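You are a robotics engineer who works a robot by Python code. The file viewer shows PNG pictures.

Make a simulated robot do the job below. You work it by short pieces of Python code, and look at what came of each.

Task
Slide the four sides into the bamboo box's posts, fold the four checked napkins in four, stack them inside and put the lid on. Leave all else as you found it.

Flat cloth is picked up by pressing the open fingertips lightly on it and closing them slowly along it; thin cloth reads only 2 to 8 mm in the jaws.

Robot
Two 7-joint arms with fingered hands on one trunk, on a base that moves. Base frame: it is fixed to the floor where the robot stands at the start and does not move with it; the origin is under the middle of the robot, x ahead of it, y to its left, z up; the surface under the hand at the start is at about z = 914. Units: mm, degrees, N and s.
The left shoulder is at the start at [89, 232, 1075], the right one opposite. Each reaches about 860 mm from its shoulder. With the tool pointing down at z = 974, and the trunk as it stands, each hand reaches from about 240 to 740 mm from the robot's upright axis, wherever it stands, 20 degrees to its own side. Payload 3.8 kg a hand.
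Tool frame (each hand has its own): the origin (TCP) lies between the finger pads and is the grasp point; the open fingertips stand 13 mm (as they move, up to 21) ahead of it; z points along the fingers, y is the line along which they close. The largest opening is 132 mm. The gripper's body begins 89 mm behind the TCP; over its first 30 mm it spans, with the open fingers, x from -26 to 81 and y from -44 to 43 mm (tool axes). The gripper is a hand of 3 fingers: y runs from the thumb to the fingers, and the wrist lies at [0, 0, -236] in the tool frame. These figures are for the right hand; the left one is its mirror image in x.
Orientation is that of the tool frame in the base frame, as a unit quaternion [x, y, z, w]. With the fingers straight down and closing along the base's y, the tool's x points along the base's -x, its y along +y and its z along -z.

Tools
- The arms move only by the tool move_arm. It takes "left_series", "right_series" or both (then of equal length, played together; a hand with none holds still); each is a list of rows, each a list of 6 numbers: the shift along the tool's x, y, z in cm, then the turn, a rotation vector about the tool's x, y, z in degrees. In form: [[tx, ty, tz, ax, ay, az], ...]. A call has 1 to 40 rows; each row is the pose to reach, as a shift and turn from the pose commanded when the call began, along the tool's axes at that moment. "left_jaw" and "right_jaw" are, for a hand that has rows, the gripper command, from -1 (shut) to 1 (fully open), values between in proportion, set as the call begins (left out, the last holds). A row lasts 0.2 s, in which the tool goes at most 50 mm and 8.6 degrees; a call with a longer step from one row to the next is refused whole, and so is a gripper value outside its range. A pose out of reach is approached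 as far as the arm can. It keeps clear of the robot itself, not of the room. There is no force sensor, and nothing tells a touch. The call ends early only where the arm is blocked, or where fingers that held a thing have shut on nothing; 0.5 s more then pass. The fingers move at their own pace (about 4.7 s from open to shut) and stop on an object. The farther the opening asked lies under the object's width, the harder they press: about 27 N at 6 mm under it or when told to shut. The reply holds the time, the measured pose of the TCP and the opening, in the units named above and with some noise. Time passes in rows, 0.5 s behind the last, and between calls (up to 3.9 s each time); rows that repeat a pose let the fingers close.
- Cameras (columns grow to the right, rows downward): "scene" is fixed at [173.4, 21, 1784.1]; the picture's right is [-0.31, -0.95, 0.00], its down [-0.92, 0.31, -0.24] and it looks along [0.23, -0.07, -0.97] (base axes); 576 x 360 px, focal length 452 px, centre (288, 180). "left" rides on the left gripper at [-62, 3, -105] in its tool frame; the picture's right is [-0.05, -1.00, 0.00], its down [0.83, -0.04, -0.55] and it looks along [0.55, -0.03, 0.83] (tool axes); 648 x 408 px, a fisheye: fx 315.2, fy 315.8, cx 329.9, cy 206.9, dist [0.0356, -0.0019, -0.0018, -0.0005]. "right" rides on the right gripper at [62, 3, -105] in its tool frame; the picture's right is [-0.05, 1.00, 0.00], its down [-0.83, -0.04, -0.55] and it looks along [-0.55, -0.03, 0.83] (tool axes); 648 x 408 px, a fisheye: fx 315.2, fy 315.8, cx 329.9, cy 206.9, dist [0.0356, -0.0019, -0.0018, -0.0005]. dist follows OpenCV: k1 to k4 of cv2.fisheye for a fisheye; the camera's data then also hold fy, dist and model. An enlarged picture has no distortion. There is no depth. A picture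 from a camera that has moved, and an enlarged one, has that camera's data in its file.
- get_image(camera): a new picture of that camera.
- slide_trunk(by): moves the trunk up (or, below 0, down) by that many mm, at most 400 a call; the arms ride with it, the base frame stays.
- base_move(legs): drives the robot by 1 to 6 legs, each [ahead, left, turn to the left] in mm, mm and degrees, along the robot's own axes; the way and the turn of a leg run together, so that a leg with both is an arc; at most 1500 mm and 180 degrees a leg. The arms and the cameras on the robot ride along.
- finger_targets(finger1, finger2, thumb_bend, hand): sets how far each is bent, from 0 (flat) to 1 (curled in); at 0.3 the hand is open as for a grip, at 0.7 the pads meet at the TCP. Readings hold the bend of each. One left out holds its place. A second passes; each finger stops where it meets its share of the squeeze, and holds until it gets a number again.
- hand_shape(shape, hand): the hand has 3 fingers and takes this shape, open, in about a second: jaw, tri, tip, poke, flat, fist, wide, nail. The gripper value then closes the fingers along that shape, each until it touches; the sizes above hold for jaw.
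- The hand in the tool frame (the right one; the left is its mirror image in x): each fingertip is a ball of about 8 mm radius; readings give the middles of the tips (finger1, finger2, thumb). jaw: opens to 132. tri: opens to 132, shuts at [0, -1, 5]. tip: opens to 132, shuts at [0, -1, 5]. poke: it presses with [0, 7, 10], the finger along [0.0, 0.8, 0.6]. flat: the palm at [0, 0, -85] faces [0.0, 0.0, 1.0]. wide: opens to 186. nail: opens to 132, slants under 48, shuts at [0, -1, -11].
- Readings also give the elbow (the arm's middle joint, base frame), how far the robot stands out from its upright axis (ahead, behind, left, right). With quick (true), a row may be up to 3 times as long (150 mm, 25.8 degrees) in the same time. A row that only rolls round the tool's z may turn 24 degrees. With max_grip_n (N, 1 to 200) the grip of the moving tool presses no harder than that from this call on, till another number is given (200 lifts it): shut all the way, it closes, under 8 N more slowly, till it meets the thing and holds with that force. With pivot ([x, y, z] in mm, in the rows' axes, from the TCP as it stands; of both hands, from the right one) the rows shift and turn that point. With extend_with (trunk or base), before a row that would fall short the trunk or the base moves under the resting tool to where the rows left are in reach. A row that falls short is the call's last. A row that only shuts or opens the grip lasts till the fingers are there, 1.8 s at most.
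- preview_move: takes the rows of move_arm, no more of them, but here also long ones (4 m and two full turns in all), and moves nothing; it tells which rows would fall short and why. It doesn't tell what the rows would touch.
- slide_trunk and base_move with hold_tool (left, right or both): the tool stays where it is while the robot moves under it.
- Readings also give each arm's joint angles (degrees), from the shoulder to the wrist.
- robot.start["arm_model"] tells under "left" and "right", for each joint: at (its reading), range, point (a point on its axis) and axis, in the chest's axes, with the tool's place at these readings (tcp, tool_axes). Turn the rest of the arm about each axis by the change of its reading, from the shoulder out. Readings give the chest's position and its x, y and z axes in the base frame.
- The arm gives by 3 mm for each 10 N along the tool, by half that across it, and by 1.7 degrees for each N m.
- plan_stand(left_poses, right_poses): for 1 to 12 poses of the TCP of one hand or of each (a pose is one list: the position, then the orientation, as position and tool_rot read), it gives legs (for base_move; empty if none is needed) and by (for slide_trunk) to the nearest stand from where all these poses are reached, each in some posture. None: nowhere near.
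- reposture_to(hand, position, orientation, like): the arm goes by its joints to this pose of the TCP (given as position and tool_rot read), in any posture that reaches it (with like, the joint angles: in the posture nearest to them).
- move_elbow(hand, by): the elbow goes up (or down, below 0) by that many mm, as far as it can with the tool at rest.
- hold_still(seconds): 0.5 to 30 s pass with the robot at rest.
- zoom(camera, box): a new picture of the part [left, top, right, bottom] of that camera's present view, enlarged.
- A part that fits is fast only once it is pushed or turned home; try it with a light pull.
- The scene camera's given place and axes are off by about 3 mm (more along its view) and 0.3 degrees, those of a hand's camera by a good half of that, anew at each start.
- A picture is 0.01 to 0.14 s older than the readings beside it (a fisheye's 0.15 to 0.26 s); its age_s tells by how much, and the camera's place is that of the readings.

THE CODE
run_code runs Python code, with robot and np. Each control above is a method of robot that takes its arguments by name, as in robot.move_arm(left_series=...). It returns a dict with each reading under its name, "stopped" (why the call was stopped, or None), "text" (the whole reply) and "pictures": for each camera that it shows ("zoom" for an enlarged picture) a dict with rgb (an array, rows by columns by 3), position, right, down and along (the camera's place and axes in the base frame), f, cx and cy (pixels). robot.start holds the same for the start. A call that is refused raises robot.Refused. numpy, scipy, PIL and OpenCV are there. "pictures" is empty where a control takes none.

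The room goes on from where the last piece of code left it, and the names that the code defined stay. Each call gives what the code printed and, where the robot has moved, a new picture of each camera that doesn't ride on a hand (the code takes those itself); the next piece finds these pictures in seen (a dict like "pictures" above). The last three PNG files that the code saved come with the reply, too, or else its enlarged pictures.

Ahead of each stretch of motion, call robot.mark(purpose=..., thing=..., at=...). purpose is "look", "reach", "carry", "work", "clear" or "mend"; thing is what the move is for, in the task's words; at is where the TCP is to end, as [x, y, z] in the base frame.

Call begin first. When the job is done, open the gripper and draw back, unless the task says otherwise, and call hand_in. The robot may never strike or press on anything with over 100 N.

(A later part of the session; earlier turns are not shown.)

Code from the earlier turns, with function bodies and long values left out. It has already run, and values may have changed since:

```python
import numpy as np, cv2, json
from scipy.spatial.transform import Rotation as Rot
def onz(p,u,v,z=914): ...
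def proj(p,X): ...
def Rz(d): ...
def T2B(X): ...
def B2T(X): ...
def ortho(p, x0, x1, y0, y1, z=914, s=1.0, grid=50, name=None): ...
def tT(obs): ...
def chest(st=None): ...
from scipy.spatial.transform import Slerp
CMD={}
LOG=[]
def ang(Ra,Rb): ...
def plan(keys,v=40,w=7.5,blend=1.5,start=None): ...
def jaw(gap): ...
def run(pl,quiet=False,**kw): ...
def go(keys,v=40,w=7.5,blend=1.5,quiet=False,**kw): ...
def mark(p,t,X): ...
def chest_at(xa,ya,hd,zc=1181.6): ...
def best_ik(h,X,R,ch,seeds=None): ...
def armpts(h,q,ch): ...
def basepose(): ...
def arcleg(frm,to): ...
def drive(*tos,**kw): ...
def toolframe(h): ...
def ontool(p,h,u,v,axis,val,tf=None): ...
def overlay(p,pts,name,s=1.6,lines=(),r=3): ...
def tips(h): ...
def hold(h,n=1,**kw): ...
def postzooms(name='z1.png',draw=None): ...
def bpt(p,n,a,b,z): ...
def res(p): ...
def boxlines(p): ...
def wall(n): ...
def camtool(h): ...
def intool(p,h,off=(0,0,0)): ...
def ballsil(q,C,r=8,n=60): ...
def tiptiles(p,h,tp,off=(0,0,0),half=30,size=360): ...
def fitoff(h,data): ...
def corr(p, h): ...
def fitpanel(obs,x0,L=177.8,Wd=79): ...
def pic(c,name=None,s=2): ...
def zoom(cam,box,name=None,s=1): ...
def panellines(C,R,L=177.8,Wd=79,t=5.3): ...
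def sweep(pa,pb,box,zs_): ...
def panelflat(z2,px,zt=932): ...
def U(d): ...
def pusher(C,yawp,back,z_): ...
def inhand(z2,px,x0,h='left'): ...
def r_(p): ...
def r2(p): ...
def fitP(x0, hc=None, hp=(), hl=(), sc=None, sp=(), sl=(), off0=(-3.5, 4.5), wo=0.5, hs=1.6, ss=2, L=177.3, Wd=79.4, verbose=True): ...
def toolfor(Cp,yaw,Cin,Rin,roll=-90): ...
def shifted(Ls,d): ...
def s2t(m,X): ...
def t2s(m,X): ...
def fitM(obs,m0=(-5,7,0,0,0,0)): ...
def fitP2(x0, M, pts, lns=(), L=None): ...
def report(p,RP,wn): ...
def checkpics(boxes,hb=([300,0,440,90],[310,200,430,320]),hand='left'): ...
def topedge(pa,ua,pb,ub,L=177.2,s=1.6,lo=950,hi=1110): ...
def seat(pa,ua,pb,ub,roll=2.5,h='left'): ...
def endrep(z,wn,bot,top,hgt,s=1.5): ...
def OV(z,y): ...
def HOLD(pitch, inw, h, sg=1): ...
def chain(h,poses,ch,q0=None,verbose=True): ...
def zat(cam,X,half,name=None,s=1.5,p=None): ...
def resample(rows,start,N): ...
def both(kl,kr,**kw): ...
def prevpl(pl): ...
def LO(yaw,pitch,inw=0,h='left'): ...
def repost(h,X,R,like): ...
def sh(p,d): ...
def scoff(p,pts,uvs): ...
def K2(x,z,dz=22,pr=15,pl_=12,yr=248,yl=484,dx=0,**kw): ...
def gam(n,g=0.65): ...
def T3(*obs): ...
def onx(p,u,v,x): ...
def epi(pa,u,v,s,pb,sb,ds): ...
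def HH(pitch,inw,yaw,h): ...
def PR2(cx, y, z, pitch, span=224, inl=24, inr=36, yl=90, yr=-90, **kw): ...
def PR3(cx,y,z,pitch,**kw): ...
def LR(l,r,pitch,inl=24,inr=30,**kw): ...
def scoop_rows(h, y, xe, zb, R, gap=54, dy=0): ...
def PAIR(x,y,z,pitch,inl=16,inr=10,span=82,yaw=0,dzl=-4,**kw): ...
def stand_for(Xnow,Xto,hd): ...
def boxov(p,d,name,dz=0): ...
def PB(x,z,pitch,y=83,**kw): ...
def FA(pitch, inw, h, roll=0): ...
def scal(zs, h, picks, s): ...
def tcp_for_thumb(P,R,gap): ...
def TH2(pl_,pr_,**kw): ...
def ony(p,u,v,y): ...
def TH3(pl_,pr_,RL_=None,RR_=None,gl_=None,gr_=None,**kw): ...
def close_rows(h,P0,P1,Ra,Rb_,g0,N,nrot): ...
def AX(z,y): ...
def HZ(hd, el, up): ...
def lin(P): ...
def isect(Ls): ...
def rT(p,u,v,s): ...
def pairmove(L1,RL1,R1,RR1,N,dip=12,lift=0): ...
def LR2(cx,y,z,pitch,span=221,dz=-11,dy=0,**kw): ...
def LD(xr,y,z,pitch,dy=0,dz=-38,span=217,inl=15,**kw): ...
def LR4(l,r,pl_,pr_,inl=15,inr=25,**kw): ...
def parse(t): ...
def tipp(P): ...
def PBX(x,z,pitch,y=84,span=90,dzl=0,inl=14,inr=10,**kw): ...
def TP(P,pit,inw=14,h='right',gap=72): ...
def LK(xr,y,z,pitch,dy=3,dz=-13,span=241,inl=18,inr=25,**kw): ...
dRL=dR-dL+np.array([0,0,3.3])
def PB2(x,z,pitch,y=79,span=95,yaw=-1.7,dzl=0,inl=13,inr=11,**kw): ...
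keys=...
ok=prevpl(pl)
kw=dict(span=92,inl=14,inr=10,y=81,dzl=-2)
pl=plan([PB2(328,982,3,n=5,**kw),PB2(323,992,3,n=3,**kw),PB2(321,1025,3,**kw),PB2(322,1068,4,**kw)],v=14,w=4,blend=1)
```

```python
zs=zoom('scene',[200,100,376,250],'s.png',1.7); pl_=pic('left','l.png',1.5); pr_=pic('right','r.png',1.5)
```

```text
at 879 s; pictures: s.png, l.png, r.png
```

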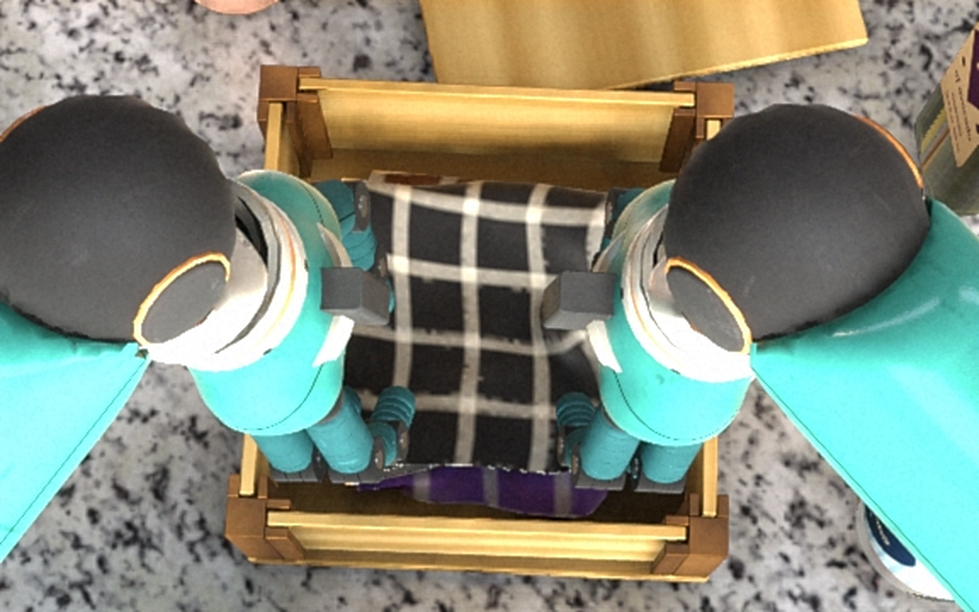

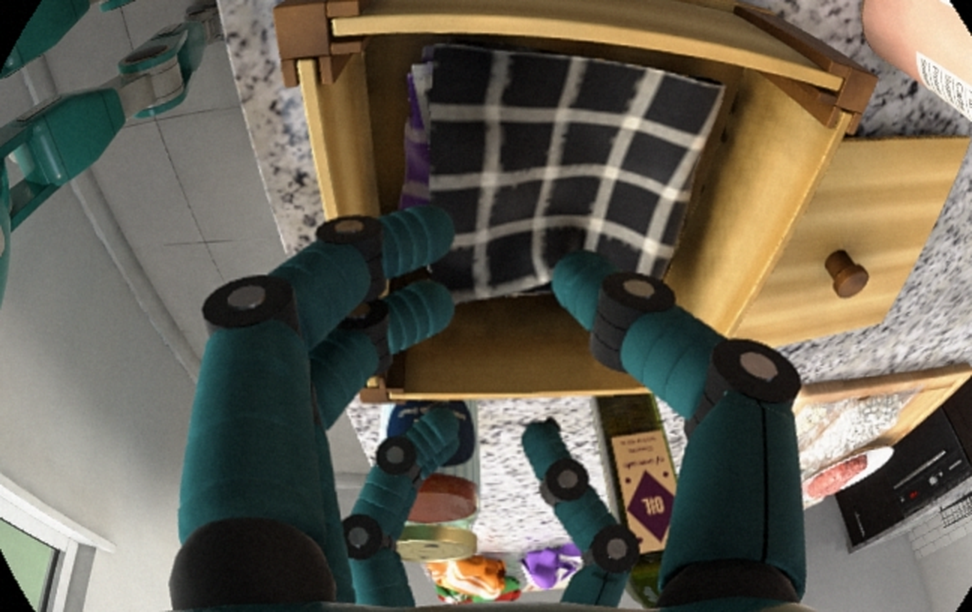

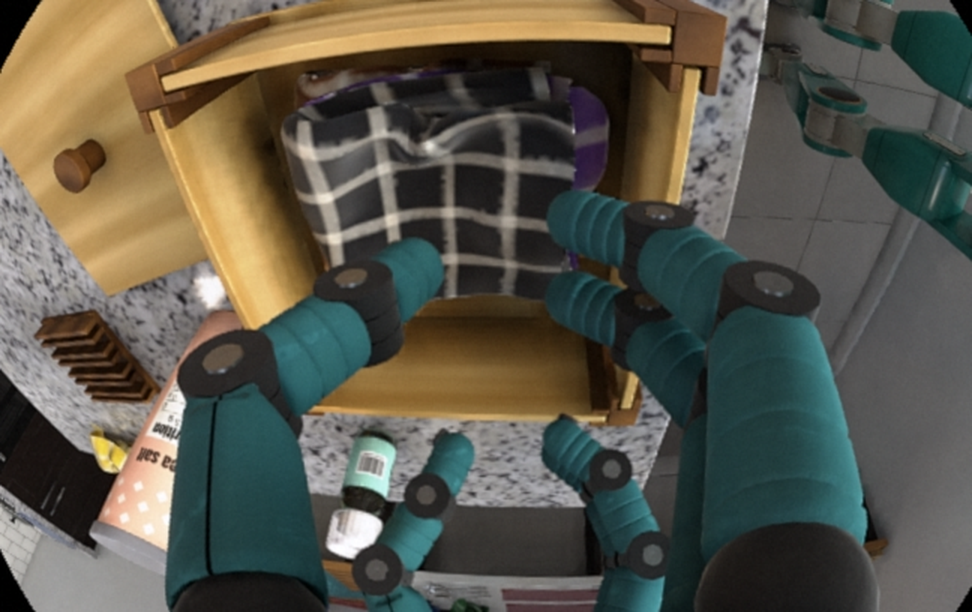

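```python
pl2=sh(pl_,dRL)
for nm,a,b in [('s1,l2',(490,180),(510,231)),('s1,l3',(483,236),(512,187)),('s2,l2',(548,175),(447,219)),('s3,l2',(609,173),(392,215)),('s3,l3',(594,226),(383,172)),('s4,l3',(655,243),(320,190)),('s4,l2',(675,197),(335,237)),('s1,l4',(487,290),(514,124))]:
    print(nm,T3((pl2,*a,1.5),(pr_,*b,1.5)))
```

```text
s1,l2 (array([325.3,  94.8, 961.5]), array([0.9, 0.9]))
s1,l3 (array([322.1,  65.8, 968.3]), array([0.7, 0.7]))
s2,l2 (array([356.8,  91.7, 952.3]), array([0.9, 0.9]))
s3,l2 (array([389.2,  90.7, 947. ]), array([0.2, 0.2]))
s3,l3 (array([384.9,  60.6, 954.3]), array([0.5, 0.5]))
s4,l3 (array([415.7,  60.5, 967.9]), array([0.7, 0.7]))
s4,l2 (array([418.3,  90.4, 966.4]), array([1.9, 1.9]))
s1,l4 (array([321.7,  32.9, 974.2]), array([3.3, 3.3]))
at 879 s; pictures: none, as the robot has not moved
```

```python
bx,by,bh=basepose()
pl=plan([dict(left=((300,150,1090),HOLD(18,14,'left')),right=((300,32,1092),HOLD(18,12,'right'))),dict(left=((bx+510,by+80,1110),HOLD(42,14,'left')),right=((bx+510,by-90,1110),HOLD(42,14,'right')))],v=30,w=7)
ok=prevpl(pl)
if ok:
    mark('clear','black checked napkin',(bx+510,by-90,1110))
    r=run(pl,left_jaw=jaw(44),right_jaw=jaw(44))
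```

```text
7 rows: every row is in reach
left T [ 238.8  198.6 1110. ] err [ 0.4 -0.3  0. ] aerr 0.1 gap 43.0 q [  74   49  -38  121   56  -92 -111] elb [  28.  519. 1149.]
right T [ 239.2   27.8 1109.7] err [ 0.7 -1.2 -0.3] aerr 0.2 gap 42.8 q [114  66 -90 122  67 -58 -92] elb [ -14. -306. 1331.]
at 882 s; pictures: scene
```

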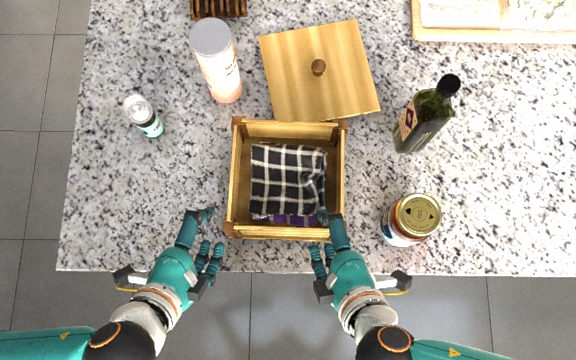

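```python
mark('reach','yellow checked napkin',(795,562,1110))
drive((-230,720,-35),(885,1072,-90))
```

```text
stopped None base [ 879.7 1089.8  -87.6] chest [1190.4, 765.0, 1182.6] out [550.0, 280.0, 480.0, 490.0]
left T [ 985.8  585.4 1109.5] err [0. 0. 0.] aerr 0.0 gap 43.0 q [  74   49  -38  121   56  -92 -111] elb [1296.  810. 1149.]
right T [ 815.8  577.5 1109.6] err [0. 0. 0.] aerr 0.0 gap 42.8 q [114  66 -90 122  67 -58 -93] elb [ 470.  817. 1331.]
at 898 s; pictures: scene
```

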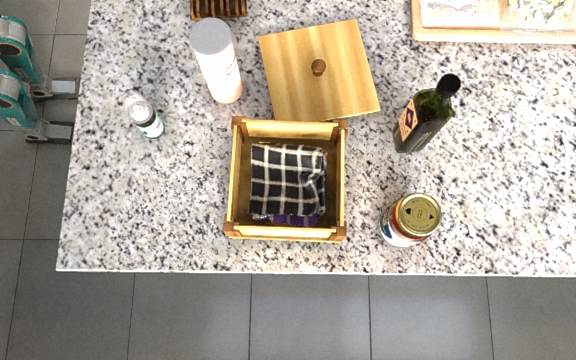

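```python
pl_=pic('left','l.png',1.5); pr_=pic('right','r.png',1.5)
```

```text
at 898 s; pictures: l.png, r.png
```

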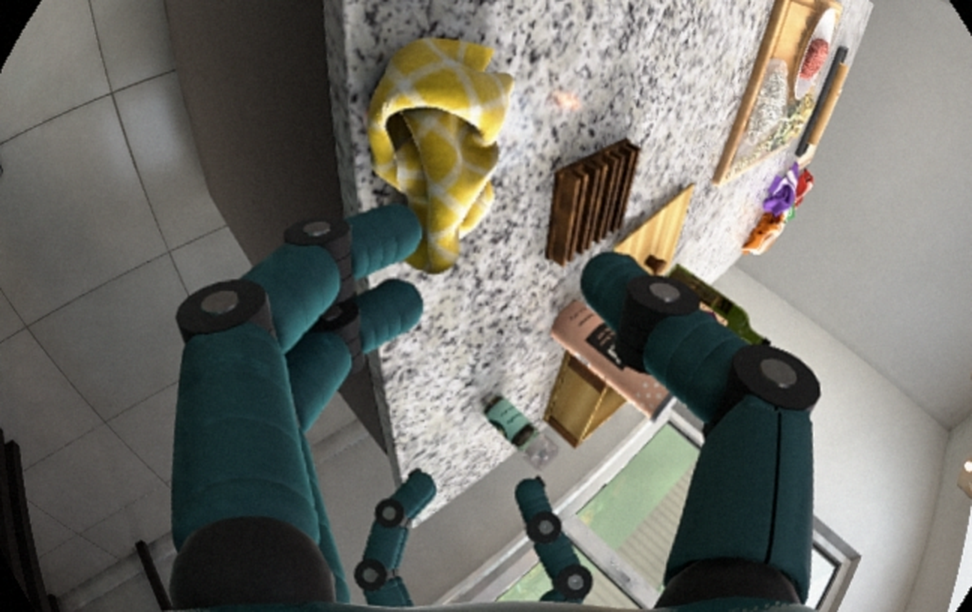

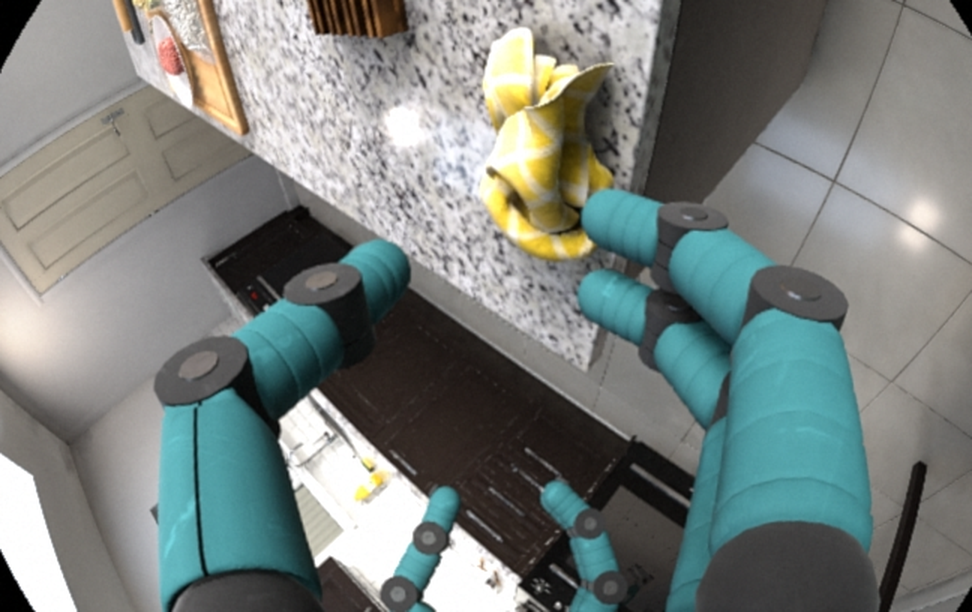

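```python
zl=zoom('left',[205,10,385,190],'l.png',1.5); zr=zoom('right',[275,5,455,185],'r.png',1.5); zr2=zoom('right',[325,10,420,105],'r2.png',1.5)
print(B2T(zl['position']),B2T(zr['position']))
```

```text
[1071.5  653.1 1172.7] [ 731.7  634.9 1172.4]
at 898 s; pictures: l.png, r.png, r2.png
```

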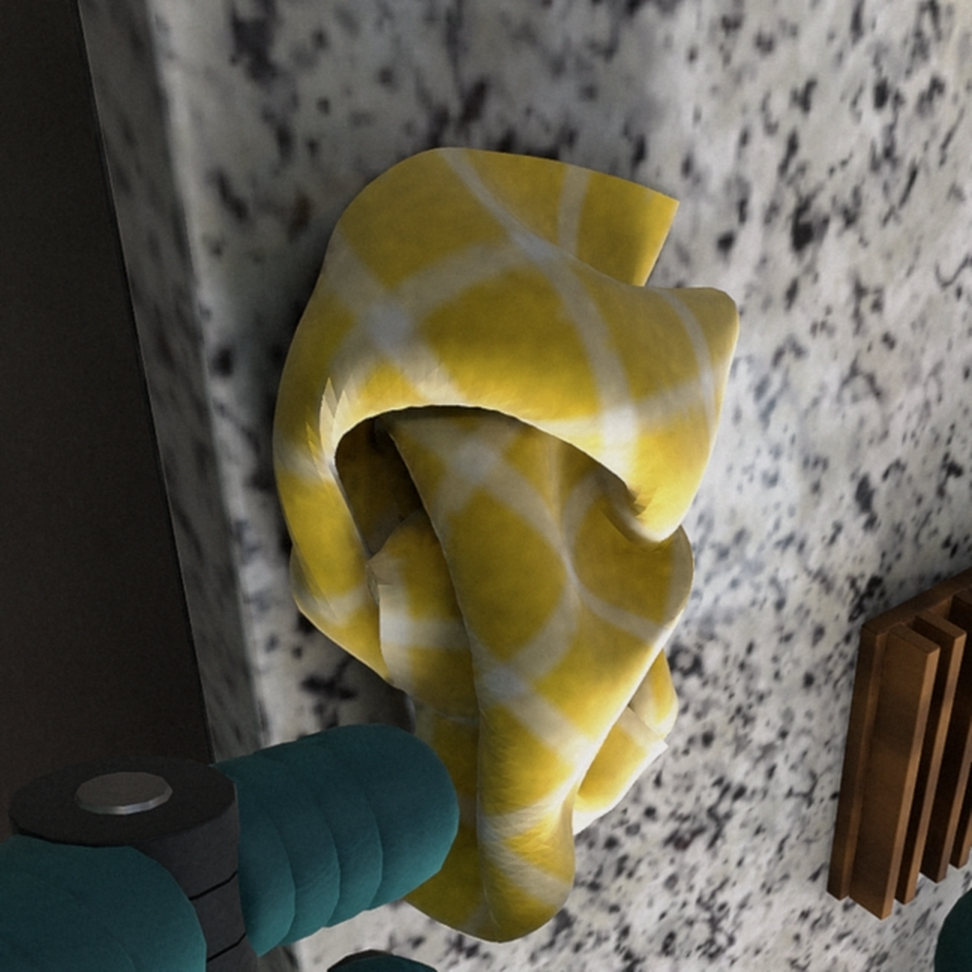

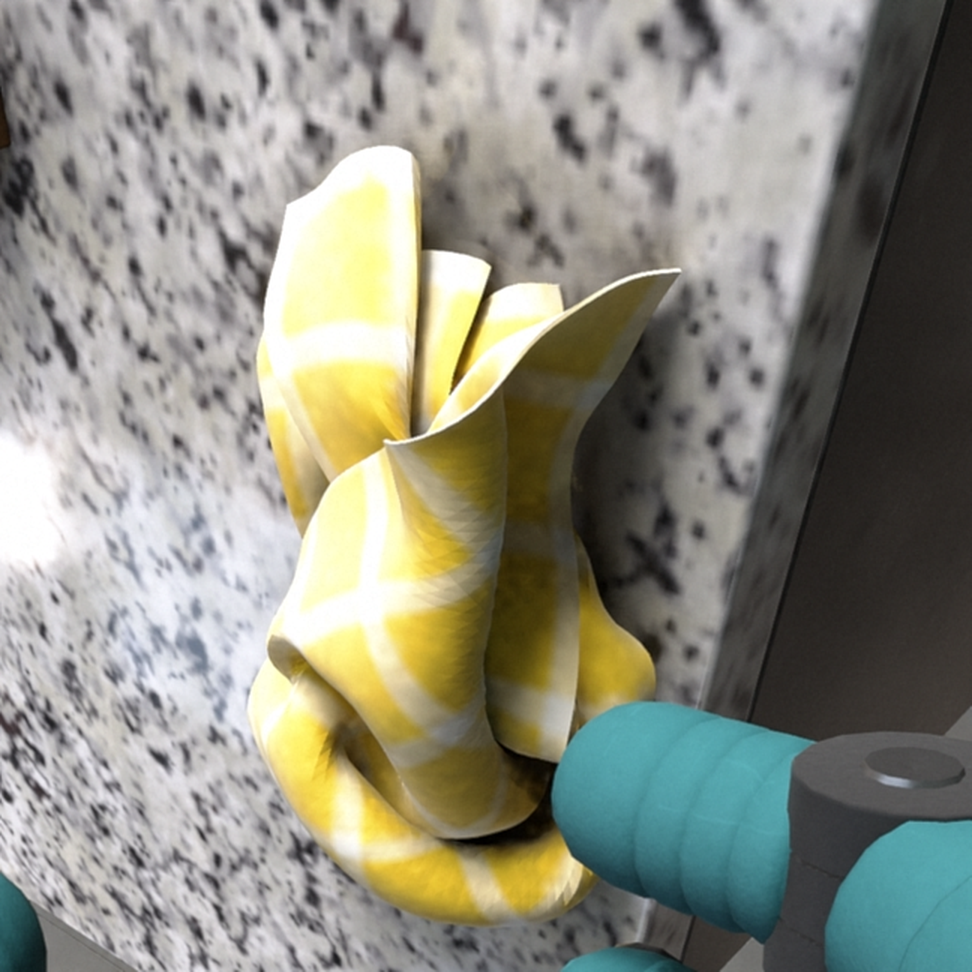

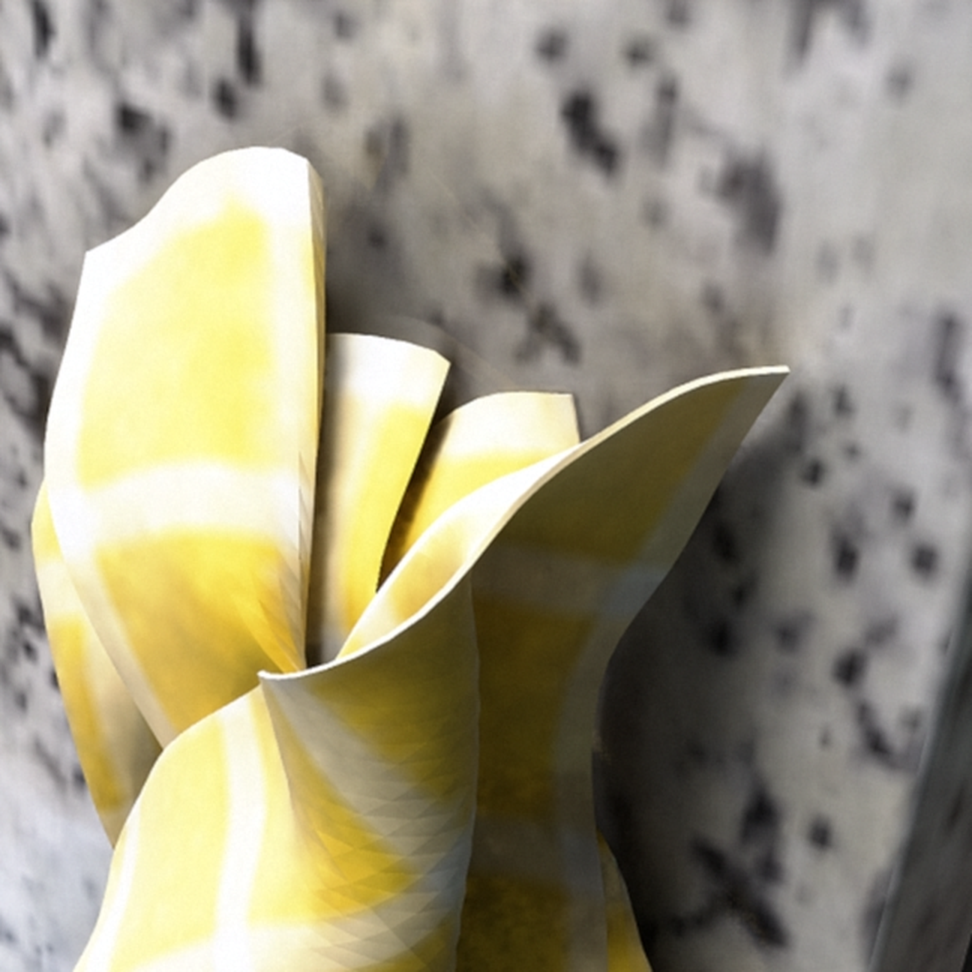

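```python
for nm,(u,v),z in [('WC',(789,369),919),('hem1',(672,565),919),('hem2',(604,680),919),('hem3',(598,840),919),('p3 corner',(573,394),922),('p3 corner',(573,394),932),('p2 corner',(449,360),925),('p2 corner',(449,360),935),('p1',(308,158),925),('p1',(308,158),945),('top',(260,675),965),('top',(260,675),975),('mid',(520,500),950)]:
    print(nm,z,B2T(onz(zr2,u/1.5,v/1.5,z)).round(1))
print('edge',[B2T(onz(zr,u/1.5,v/1.5,917)).round(1) for u,v in [(876,0),(790,380),(706,700)]])
ortho(pr_,780,1020,380,560,z=917,s=4,grid=20,name='r.png'); ortho(pl_,780,1020,380,560,z=915,s=4,grid=20,name='l.png')
```

```text
WC 919 [829.8 504.2 919. ]
hem1 919 [852.1 494.2 919. ]
hem2 919 [867.  487.6 919. ]
hem3 919 [886.1 489.8 919. ]
p3 corner 922 [836.6 480.7 922. ]
p3 corner 932 [832.4 486.8 932. ]
p2 corner 925 [835.5 466.1 925. ]
p2 corner 935 [831.3 473.  935. ]
p1 925 [819.7 445.5 925. ]
p1 945 [812.6 460.8 945. ]
top 965 [854.2 472.4 965. ]
top 975 [848.3 480.2 975. ]
mid 950 [835.8 493.2 950. ]
edge [array([787.2, 527.7, 917. ]), array([843.5, 528.9, 917. ]), array([913. , 527.7, 917. ])]
at 898 s; pictures: r.png, l.png
```

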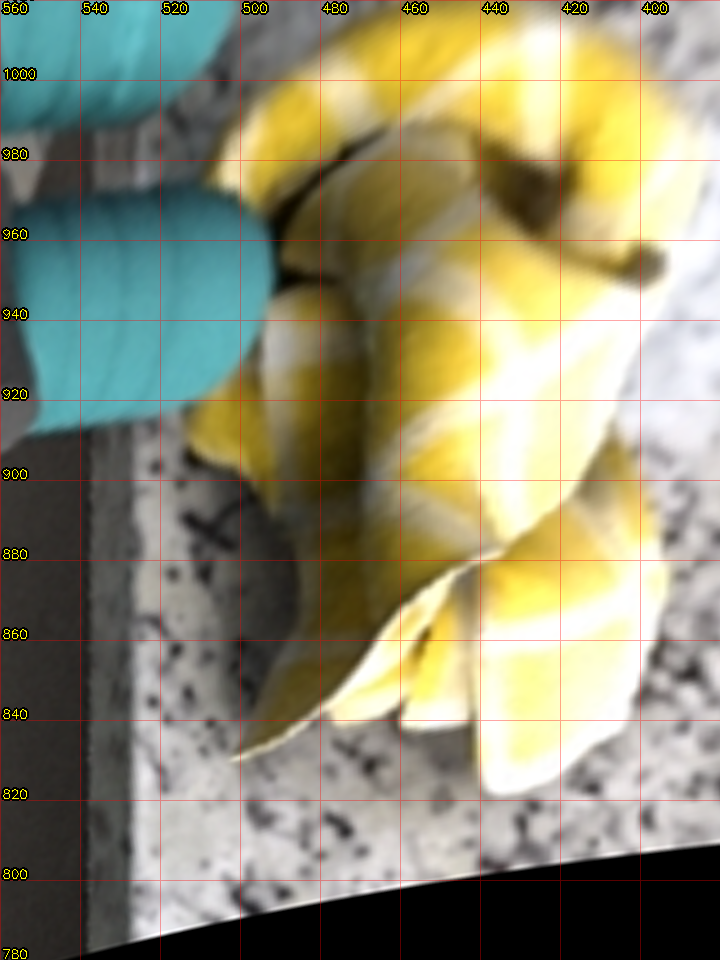

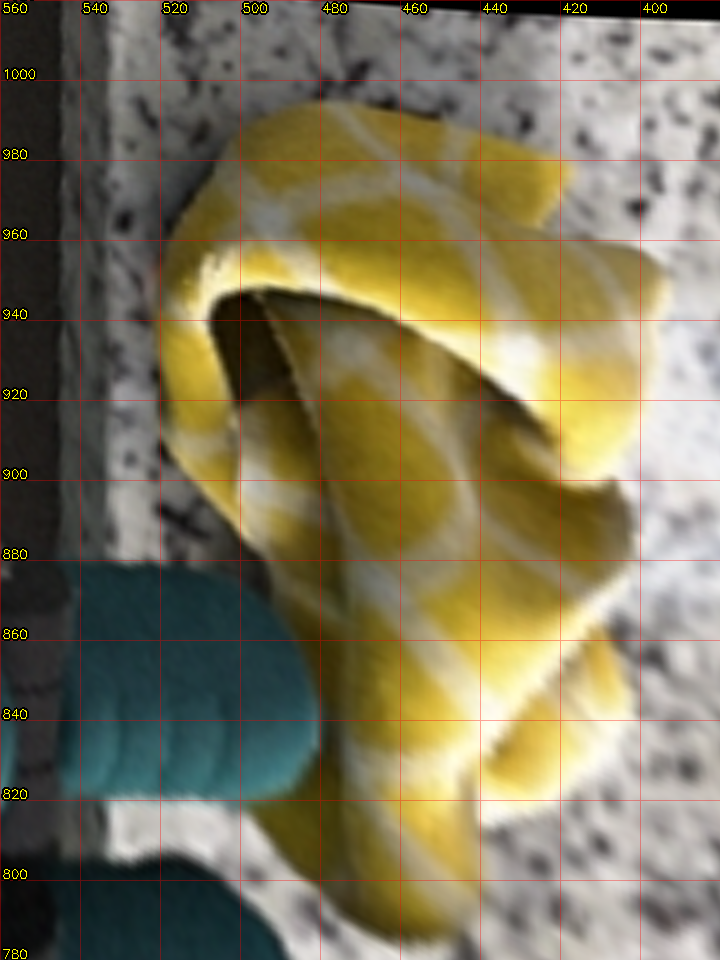

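```python
ch=chest()
RG=HZ(-30,-12,1); print(RG.round(2), ang(RG,CMD['right'][1]))
XG=np.array([835,489,942.]); XP=XG-70*RG[:,2]+np.array([0,0,8])
print(XP)
chain('right',[CMD['right'],(XP,RG),(XG,RG),(XG+[-10,0,120],Rz(-90)@HH(55,40,-90,'right')),((740,520,1290),Rz(-90)@HH(24,10,-90,'right'))],ch)
pl=plan([dict(right=((790,545,1040),Slerp([0,1],Rot.from_matrix([CMD['right'][1],RG]))(0.65).as_matrix())),dict(right=(XP,RG))],v=30,w=8)
prevpl(pl)
for X,R in pl['right'][::2]: print(X.round(),R[:,2].round(2),'cam',(X+R@[62,3,-105]).round(),'wrist',(X+R@[0,0,-236]).round())
```

```text
[[ 0.2 -0.5  0.8]
 [-0.1 -0.9 -0.5]
 [ 1.  -0.  -0.2]] 129.1598672600685
[775.7 523.2 964.6]
   right [ 816.  578. 1110.] [114.  66. -90. 122.  67. -58. -93.] 0.0
   right [776. 523. 965.] [  76.   68.  -96.   96. -125.  -24.  -63.] 0.3
   right [835. 489. 942.] [  76.   56.  -94.   86. -123.  -22.  -64.] 0.2
   right [ 825.  489. 1062.] [  97.   67.  -95.  106. -141.   14.  -92.] 0.0
   right [ 740.  520. 1290.] [ 144.   57. -116.   73.  -50.   72. -145.] 0.3
18 rows: every row is in reach
[ 815.  576. 1107.] [ 0.3 -0.7 -0.7] cam [ 727.  633. 1170.] wrist [ 751.  731. 1274.]
[ 810.  571. 1095.] [ 0.3 -0.7 -0.6] cam [ 721.  624. 1159.] wrist [ 739.  741. 1242.]
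[ 806.  565. 1082.] [ 0.4 -0.8 -0.5] cam [ 715.  614. 1148.] wrist [ 721.  746. 1207.]
[ 801.  559. 1069.] [ 0.4 -0.8 -0.4] cam [ 711.  605. 1137.] wrist [ 699.  745. 1172.]
[ 796.  553. 1056.] [ 0.5 -0.8 -0.3] cam [ 707.  596. 1127.] wrist [ 675.  737. 1139.]
[ 791.  546. 1043.] [ 0.6 -0.8 -0.3] cam [ 704.  588. 1117.] wrist [ 649.  722. 1109.]
[ 786.  539. 1020.] [ 0.7 -0.7 -0.2] cam [ 701.  580. 1097.] wrist [ 623.  700. 1075.]
[781. 532. 994.] [ 0.8 -0.6 -0.2] cam [ 699.  573. 1074.] wrist [ 599.  673. 1043.]
[777. 525. 969.] [ 0.8 -0.5 -0.2] cam [ 697.  567. 1051.] wrist [ 579.  644. 1018.]
at 898 s; pictures: scene
```

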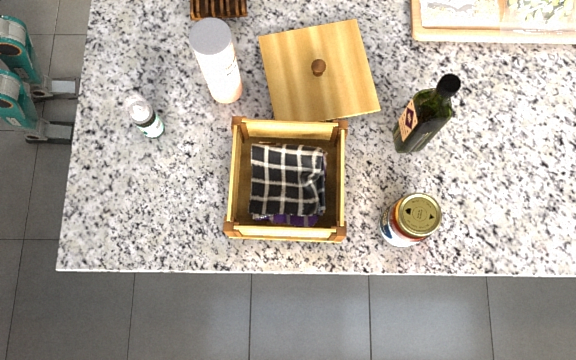

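```python
for i,l in enumerate(LOG):
    if 'cut short' in l:
        d=parse(l); print(i,d['t'],d['robot x, y, heading'],[x for x in l.split('\n') if 'cut short' in x or 'stop' in x])
print(parse(LOG[-2])['t'])
for i in range(len(LOG)-40,len(LOG)):
    d=parse(LOG[i]); print(i,d['t'],B2T(d['right_position']).round(),np.round(d['right_joint angles']).astype(int),'|',B2T(d['left_position']).round(),np.round(d['left_joint angles']).astype(int),d.get('robot x, y, heading'))
```

```text
2 17.0 [90.9, 291.7, -73.9] ['cut short: leg 1']
160 471.7 [589.3, 879.1, -108.8] ['cut short: leg 1']
169 504.9 [-288.5, 533.2, -16.7] ['cut short: leg 1']
184 562.2 [932.4, 806.7, -108.9] ['cut short: leg 2']
236 772.3 [1039.4, 782.9, -107.7] ['cut short: leg 2']
265 897.9 [1184.6, 747.1, -106.4] ['cut short: leg 2']
881.7
226 728.9 [166. 357. 920.] [ 73  42 -98 101 -29 -70 -59] | [138. 463. 906.] [ 67  34 -92 100 -29 -77 -68] [-270.1, 550.5, -18.7]
227 730.0 [166. 357. 920.] [ 73  42 -98 101 -29 -70 -59] | [169. 451. 912.] [ 69  32 -91  94 -28 -71 -66] [-270.1, 550.5, -18.7]
228 732.3 [166. 357. 920.] [ 73  42 -98 101 -29 -70 -59] | [167. 451. 917.] [ 70  33 -91  95 -28 -71 -67] [-270.1, 550.5, -18.7]
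229 737.3 [ 104.  359. 1272.] [ 127   57  -81   89  102  -77 -121] | [ 101.  451. 1268.] [ 118   48  -66   86   92  -84 -116] [-270.1, 550.5, -18.7]
230 741.0 [ 293.   42. 1272.] [ 127   57  -81   89  102  -77 -121] | [ 289.  135. 1268.] [ 118   48  -66   86   92  -84 -116] [-194.5, 188.0, -18.9]
231 747.7 [ 444.   37. 1054.] [ 104   39  -87   62   91  -59 -133] | [ 443.  131. 1050.] [  98   31  -72   56   82  -63 -138] [-194.7, 188.5, -18.9]
232 751.3 [334.  40. 976.] [ 100   40  -87   67  106  -73 -133] | [334. 134. 973.] [  92   31  -70   62   95  -78 -134] [-194.7, 188.5, -18.9]
233 752.1 [328.  40. 967.] [  99   40  -87   68  106  -72 -132] | [327. 135. 964.] [  92   32  -72   63   97  -77 -133] [-194.6, 188.5, -18.9]
234 755.8 [ 322.   40. 1065.] [ 107   45  -84   74  107  -77 -128] | [ 321.  134. 1062.] [ 100   37  -70   70   98  -82 -128] [-194.7, 188.5, -18.9]
235 757.7 [ 261.   26. 1110.] [111  67 -87 123  68 -60 -94] | [ 262.  196. 1111.] [ 98  63 -70 122  65 -71 -97] [-194.7, 188.5, -18.9]
236 772.3 [ 651.  570. 1111.] [111  67 -87 123  68 -60 -94] | [ 821.  573. 1111.] [ 98  63 -70 122  65 -71 -97] [1039.4, 782.9, -107.7]
237 774.7 [720. 524. 911.] [ 92  43 -95 106  37 -55 -78] | [ 820.  574. 1111.] [ 98  63 -70 122  65 -71 -97] [1039.3, 783.0, -107.7]
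238 778.1 [704. 547. 916.] [  78   39 -101  114  -15  -82  -62] | [ 820.  574. 1111.] [ 98  63 -70 122  65 -71 -97] [1039.3, 783.1, -107.7]
239 781.0 [704. 542. 926.] [  79   38 -100  114  -13  -84  -64] | [ 820.  574. 1111.] [ 98  63 -70 122  65 -71 -97] [1039.3, 783.0, -107.7]
240 788.2 [ 571.  506. 1285.] [ 119   58  -72   66  108  -92 -142] | [ 690.  615. 1045.] [ 37  36 -44 123   6 -28 -49] [1039.3, 783.0, -107.7]
241 796.5 [ 579.  499. 1296.] [ 127   53  -82   66  102  -93 -105] | [ 612.  592. 1054.] [ 38   0 -46 114 -29 -62 -49] [1039.3, 783.0, -107.7]
242 798.9 [ 579.  499. 1296.] [ 127   53  -82   66  102  -93 -105] | [ 572.  540. 1046.] [ 44  -8 -44  95 -39 -57 -40] [1039.3, 783.0, -107.7]
243 800.8 [ 579.  499. 1296.] [ 127   53  -82   66  102  -93 -105] | [ 575.  539. 1046.] [ 44  -7 -44  95 -38 -57 -40] [1039.3, 783.0, -107.7]
244 808.3 [ 642.  623. 1199.] [127  77 -91 117 109 -55  63] | [ 882.  629. 1186.] [  78   60  -24  116   87  -98 -117] [1039.3, 783.0, -107.7]
245 813.3 [ 180.  569. 1199.] [127  77 -91 117 109 -55  63] | [ 419.  570. 1186.] [  78   60  -24  116   87  -98 -117] [598.4, 877.8, -108.9]
246 818.4 [ 168.  322. 1051.] [100  46 -87  59 114 -48  22] | [ 409.  325. 1037.] [  81   37  -42   62   64  -75 -148] [598.4, 877.8, -108.9]
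247 821.9 [168. 460. 981.] [ 106   62 -106  106   74  -30   73] | [410. 455. 975.] [  63   49  -43  103   58  -78 -126] [598.4, 877.8, -108.9]
248 823.6 [174. 487. 944.] [  97   61 -101  115   46  -40   95] | [418. 489. 942.] [  57   52  -43  110   54  -76 -122] [598.4, 877.8, -108.9]
249 825.6 [171. 524. 975.] [ 101   66 -100  125   47  -45   97] | [414. 536. 974.] [  58   55  -41  122   56  -83 -115] [598.4, 877.8, -108.9]
250 827.3 [ 172.  520. 1017.] [ 108   68 -101  124   57  -44   92] | [ 360.  515. 1010.] [  57   47  -52  131   15  -83 -105] [598.4, 877.8, -108.9]
251 831.1 [ 195.  507. 1012.] [ 86  55 -92 131   6 -79 -71] | [ 360.  516. 1010.] [  56   47  -52  130   15  -83 -105] [598.4, 877.8, -108.9]
252 840.5 [  50.  368. 1011.] [ 86  55 -92 131   6 -79 -71] | [  37.  534. 1010.] [  56   47  -52  131   15  -83 -105] [-303.0, 570.5, -17.5]
253 842.6 [127. 386. 909.] [ 73  36 -99  98 -25 -78 -60] | [122. 505. 906.] [ 44  32 -62  98 -39 -56 -88] [-303.2, 570.3, -17.4]
254 843.8 [176. 381. 919.] [ 75  36 -98  90 -23 -70 -58] | [122. 504. 906.] [ 44  32 -62  98 -39 -56 -88] [-303.2, 570.2, -17.4]
255 846.0 [176. 381. 922.] [ 75  36 -97  90 -23 -70 -59] | [122. 505. 906.] [ 44  32 -62  98 -39 -56 -88] [-303.2, 570.2, -17.4]
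256 847.4 [165. 376. 922.] [ 75  39 -98  94 -26 -67 -57] | [138. 485. 906.] [ 47  28 -62  92 -39 -56 -88] [-303.2, 570.3, -17.4]
257 851.8 [165. 376. 922.] [ 75  39 -98  94 -26 -67 -57] | [173. 475. 909.] [ 51  25 -62  84 -38 -51 -86] [-303.2, 570.3, -17.4]
258 854.2 [165. 376. 922.] [ 75  39 -98  94 -26 -67 -57] | [167. 477. 918.] [ 50  26 -61  87 -37 -52 -88] [-303.2, 570.2, -17.4]
259 861.0 [ 104.  377. 1285.] [ 128   53  -85   79  104  -76 -126] | [ 101.  475. 1281.] [ 106   35  -40   75   72 -100 -127] [-303.2, 570.2, -17.4]
260 866.3 [ 298.   39. 1286.] [ 128   53  -85   79  104  -76 -126] | [ 297.  136. 1282.] [ 106   35  -40   75   72 -100 -127] [-218.7, 200.7, -18.8]
261 871.5 [ 451.   28. 1067.] [ 104   33  -86   45   98  -59 -146] | [ 450.  125. 1064.] [  96   17  -46   33   64  -71 -153] [-218.6, 200.3, -18.8]
262 875.2 [329.  35. 981.] [ 101   36  -88   57  110  -75 -139] | [328. 129. 976.] [  85   21  -44   50   72  -92 -141] [-218.6, 200.3, -18.8]
263 879.3 [ 321.   35. 1068.] [ 108   39  -86   58  112  -81 -138] | [ 320.  131. 1063.] [  92   24  -42   53   76  -99 -138] [-218.6, 200.3, -18.8]
264 881.7 [ 239.   28. 1110.] [114  66 -90 122  67 -58 -92] | [ 239.  199. 1110.] [  74   49  -38  121   56  -92 -111] [-218.6, 200.3, -18.8]
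265 897.9 [ 816.  578. 1110.] [114  66 -90 122  67 -58 -93] | [ 986.  585. 1110.] [  74   49  -38  121   56  -92 -111] [1184.6, 747.1, -106.4]
at 898 s; pictures: none, as the robot has not moved
```

```python
def handpts(gap,h='right'):
    g=gap/2; P=[]
    for x in (-12,12):
        for y,z,r in [(8.5+g,5,8),(20+g,-6,9),(32+g*0.9,-17,10),(42+g*0.6,-38,11),(46+g*0.45,-50,12),(36,-85,13)]: P.append((x,y,z,r))
    for y,z,r in [(8.5+g,4,8),(20+g,-6,9),(32+g*0.9,-17,10),(42+g*0.6,-38,11),(46+g*0.45,-50,12),(36,-85,13)]: P.append((0,-y,z,r))
    for x in (35,50,66,78):
        for y in (-14,20):
            for z in (-92,-120): P.append((x,y,z,3))
    for z in (-110,-135,-170,-200,-236): P.append((0,0,z,45))
    P=np.array(P,float)
    if h=='left': P[:,0]*=-1
    return P
def clear(X,R,gap,h='right',edge=528.5,top=917.5):
    P=handpts(gap,h); W=np.asarray(X)+P[:,:3]@R.T
    dy=W[:,1]-edge; dz=W[:,2]-top
    d=np.where((dy>0)&(dz>0),np.hypot(dy,dz),np.maximum(dy,dz))-P[:,3]
    return dict(tips=d[[0,6,12]].min().round(1),links=d[[1,2,3,4,5,7,8,9,10,11,13,14,15,16,17]].min().round(1),cam=d[18:34].min().round(1),body=d[34:].min().round(1))
def RD(hd,el,roll): return HZ(hd,el,-1)@Rz(roll)
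for hd,el,ro in [(-38,-15,15),(-38,-20,15),(-45,-15,15),(-45,-15,20),(-40,-20,20)]:
    R=RD(hd,el,ro); print(hd,el,ro,R[:,0].round(2),R[:,1].round(2),clear((835,489,940),R,24))
R=RD(-42,-17,17); XG=np.array([835,489,940.]); XP=XG-60*R[:,2]+np.array([0,0,12])
chain('right',[CMD['right'],(XP,R),(XG,R),(XG+[0,0,120],FA(55,35,'right')),((740,515,1290),FA(20,14,'right'))],ch)
```

```text
-38 -15 15 [-0.   0.4 -0.9] [0.7 0.7 0.2] {'tips': np.float64(7.1), 'links': np.float64(6.2), 'cam': np.float64(17.4), 'body': np.float64(12.2)}
-38 -20 15 [-0.1  0.4 -0.9] [0.7 0.7 0.2] {'tips': np.float64(6.9), 'links': np.float64(7.8), 'cam': np.float64(21.7), 'body': np.float64(19.8)}
-45 -15 15 [ 0.   0.4 -0.9] [0.7 0.6 0.2] {'tips': np.float64(7.1), 'links': np.float64(6.2), 'cam': np.float64(25.9), 'body': np.float64(17.2)}
-45 -15 20 [ 0.1  0.4 -0.9] [0.7 0.6 0.3] {'tips': np.float64(6.7), 'links': np.float64(2.8), 'cam': np.float64(28.0), 'body': np.float64(17.2)}
-40 -20 20 [-0.   0.5 -0.9] [0.7 0.6 0.3] {'tips': np.float64(6.5), 'links': np.float64(4.6), 'cam': np.float64(26.9), 'body': np.float64(20.9)}
   right [ 816.  578. 1110.] [114.  66. -90. 122.  67. -58. -93.] 0.0
   right [792. 527. 970.] [ 50.  64. -57. 108.  31. -11. -32.] 0.3
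   right [835. 489. 940.] [ 55.  53. -61.  97.  30. -10. -34.] 0.3
   right [ 835.  489. 1060.] [ 105.   64. -104.  108.   27.  -20.  -73.] 0.1
   right [ 740.  515. 1290.] [ 141.   56. -115.   66.  136.  -76. -150.] 0.1
at 898 s; pictures: none, as the robot has not moved
```

```python
RG=RD(-42,-18,16); XG=np.array([835,489,940.]); XP=XG-62*RG[:,2]+np.array([0,0,8]); print(XP,clear(XP,RG,30))
pl=both([dict(left=((912,612,1085),FA(42,14,'left')))],[dict(right=((790,545,1010),Slerp([0,1],Rot.from_matrix([CMD['right'][1],RG]))(0.8).as_matrix())),dict(right=(XP,RG))],v=26,w=7)
print([min(clear(X,R,44).values()) for X,R in pl['right']])
ok=prevpl(pl)
if ok:
    mark('reach','yellow checked napkin',XP)
    r=run(pl,right_jaw=jaw(28),left_jaw=jaw(44))
```

```text
[791.2 528.5 967.2] {'tips': np.float64(34.3), 'links': np.float64(33.0), 'cam': np.float64(72.2), 'body': np.float64(64.0)}
[np.float64(167.0), np.float64(158.1), np.float64(148.2), np.float64(138.6), np.float64(129.4), np.float64(120.5), np.float64(111.8), np.float64(103.4), np.float64(95.2), np.float64(87.1), np.float64(76.1), np.float64(56.8), np.float64(38.9), np.float64(31.3)]
14 rows: every row is in reach
left T [ 911.3  612.2 1085.1] err [-0.7  0.2  0.1] aerr 0.1 gap 43.0 q [  77   40  -46  122   49  -95 -104] elb [1243.  784. 1138.]
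right T [791.2 529.  967.5] err [0.  0.6 0.3] aerr 0.3 gap 28.4 q [ 51  64 -57 109  34 -12 -35] elb [ 398.  868. 1093.]
at 902 s; pictures: scene
```

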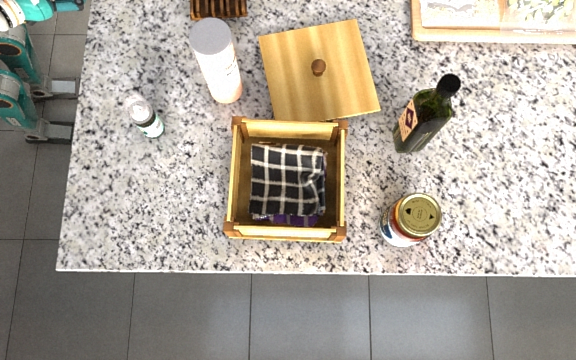

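```python
zr2_old=zr2
pl_=pic('left'); pr_=pic('right','r0.png',1.5)
zl=zat('left',(830,497,940),70,'l.png',1.5,p=pl_); zr=zat('right',(840,488,945),95,'r.png',1.5,p=pr_)
print(B2T(zl['position']),B2T(zr['position']))
```

```text
[ 999.8  676.3 1148. ] [717.7 621.1 947.8]
at 902 s; pictures: r0.png, l.png, r.png
```

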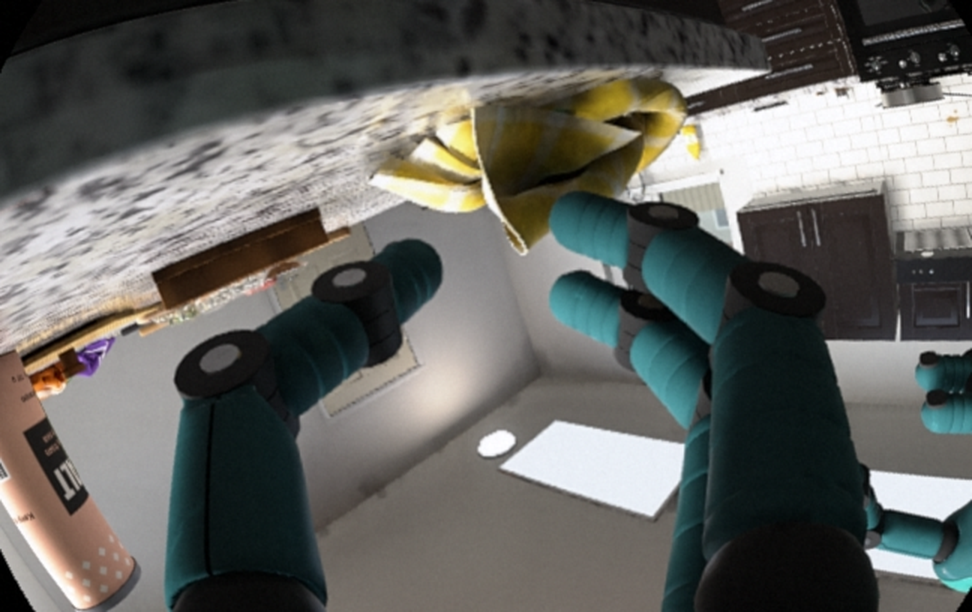

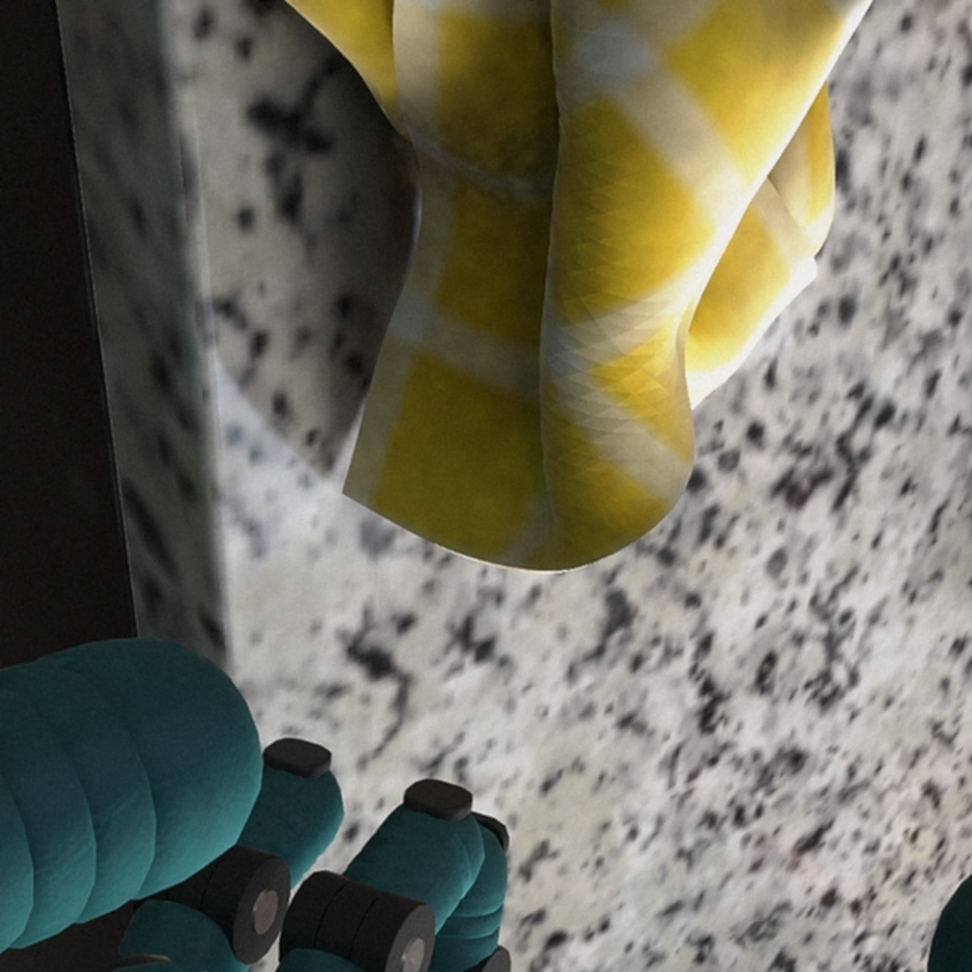

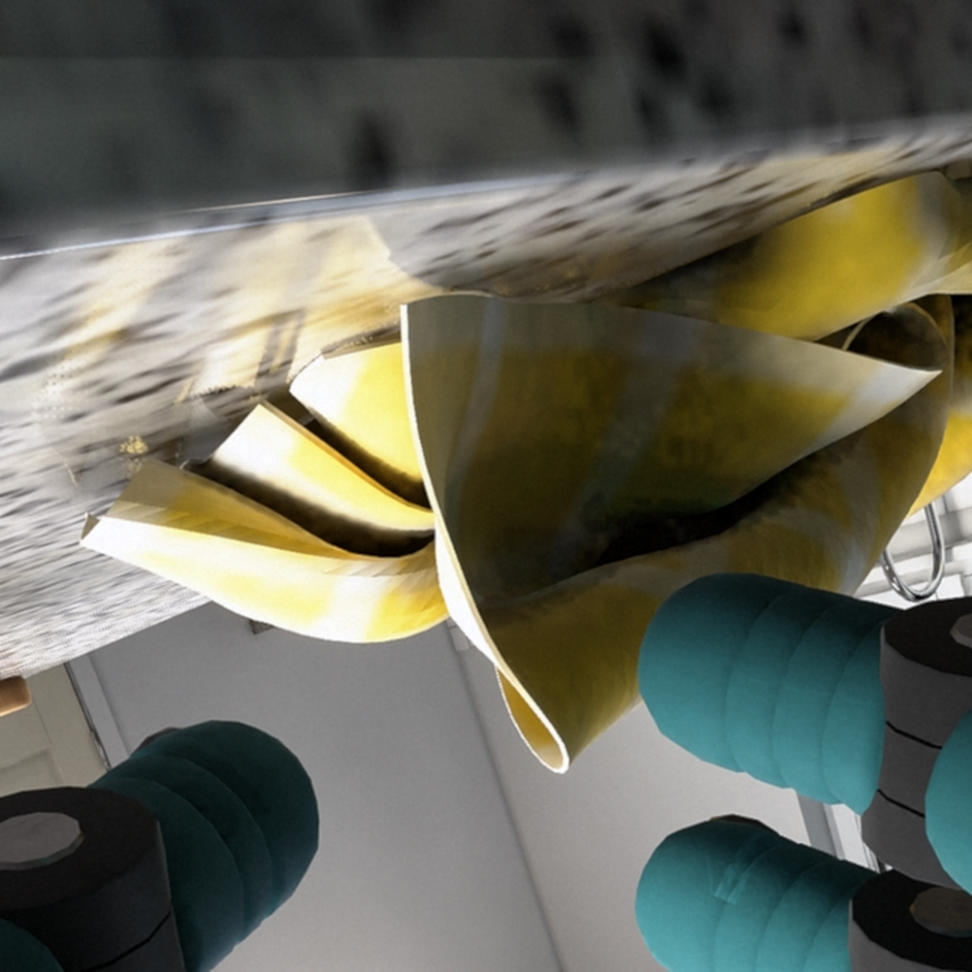

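```python
print('WC R-R',T3((zr,402,305,1.5),(zr2_old,789,369,1.5)),'L-R',T3((zr,402,305,1.5),(zl,343,492,1.5)))
def curve3(pa,A,pb,B,s=1.5):
    B=np.array(B,float); Bd=np.concatenate([a+(b-a)*np.linspace(0,1,30)[:,None] for a,b in zip(B[:-1],B[1:])]); out=[]
    for a in A:
        best=min(((tT([(pa,a[0]/s,a[1]/s),(pb,b[0]/s,b[1]/s)]),tuple(b)) for b in Bd),key=lambda t:np.sum(t[0][1]))
        out.append(best[0][0]); print(a,np.round(best[1]),best[0][0].round(1),np.round(best[0][1],1))
    return np.array(out)
UH=curve3(zr,[(402,305),(406,370),(414,440),(428,500),(445,560),(470,620),(500,665),(535,715),(565,765)],zr2_old,[(789,369),(720,372),(660,398),(585,445),(520,505),(470,570),(420,615),(350,660),(260,677)])
print('stripe1 lower',T3((zr,490,298,1.5),(zr2_old,655,590,1.5)),T3((zr,490,298,1.5),(zl,392,325,1.5)))
print('p3',T3((zr,325,353,1.5),(zr2_old,573,394,1.5)),'p3b',T3((zr,291,385,1.5),(zr2_old,500,396,1.5)),'p2',T3((zr,262,403,1.5),(zr2_old,449,360,1.5)),'p1',T3((zr,82,543,1.5),(zr2_old,308,158,1.5)))
```

```text
WC R-R (array([828. , 503.1, 919.9]), array([2.2, 2.2])) L-R (array([826.1, 505.9, 917.8]), array([3.8, 3.8]))
(402, 305) [706. 378.] [833.  494.4 918.3] [0. 0.]
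(406, 370) [276. 674.] [883.  435.5 914.6] [0. 0.]
(414, 440) [260. 677.] [876.6 441.  926.1] [1.1 1.1]
(428, 500) [585. 445.] [832.5 491.9 938.9] [1.9 1.9]
(445, 560) [593. 440.] [828.4 496.7 946.1] [2.3 2.3]
(470, 620) [611. 429.] [823.9 502.8 953.1] [2.3 2.3]
(500, 665) [260. 677.] [855.1 469.  962. ] [1.5 1.5]
(535, 715) [263. 676.] [851.1 475.9 969.6] [0.6 0.6]
(565, 765) [263. 676.] [847.3 481.8 976.6] [0. 0.]
stripe1 lower (array([854.3, 490.1, 917.8]), array([2.3, 2.3])) (array([850.6, 494.2, 916.2]), array([3.7, 3.7]))
p3 (array([837. , 476.7, 917.7]), array([1.9, 1.9])) p3b (array([838.3, 467.4, 918.7]), array([2.6, 2.6])) p2 (array([836.6, 460.9, 919. ]), array([1.8, 1.8])) p1 (array([814.8, 446. , 928.5]), array([4.2, 4.2]))
at 902 s; pictures: none, as the robot has not moved
```

```python
zl2=zat('left',tips('right')[2],45,None,p=pl_)
im=overlay(zl2,tips('right'),'l2.png',1.5,r=4)
print([ (proj(zl2,T2B(t))*1.5).round() for t in tips('right')], tips('right'))
```

```text
[array([208., 391.]), array([447., 466.]), array([489., 495.])] [array([809.6, 545.4, 961.3]), array([810.9, 536.2, 983.2]), array([777.9, 511.2, 960.4])]
at 902 s; pictures: l2.png
```

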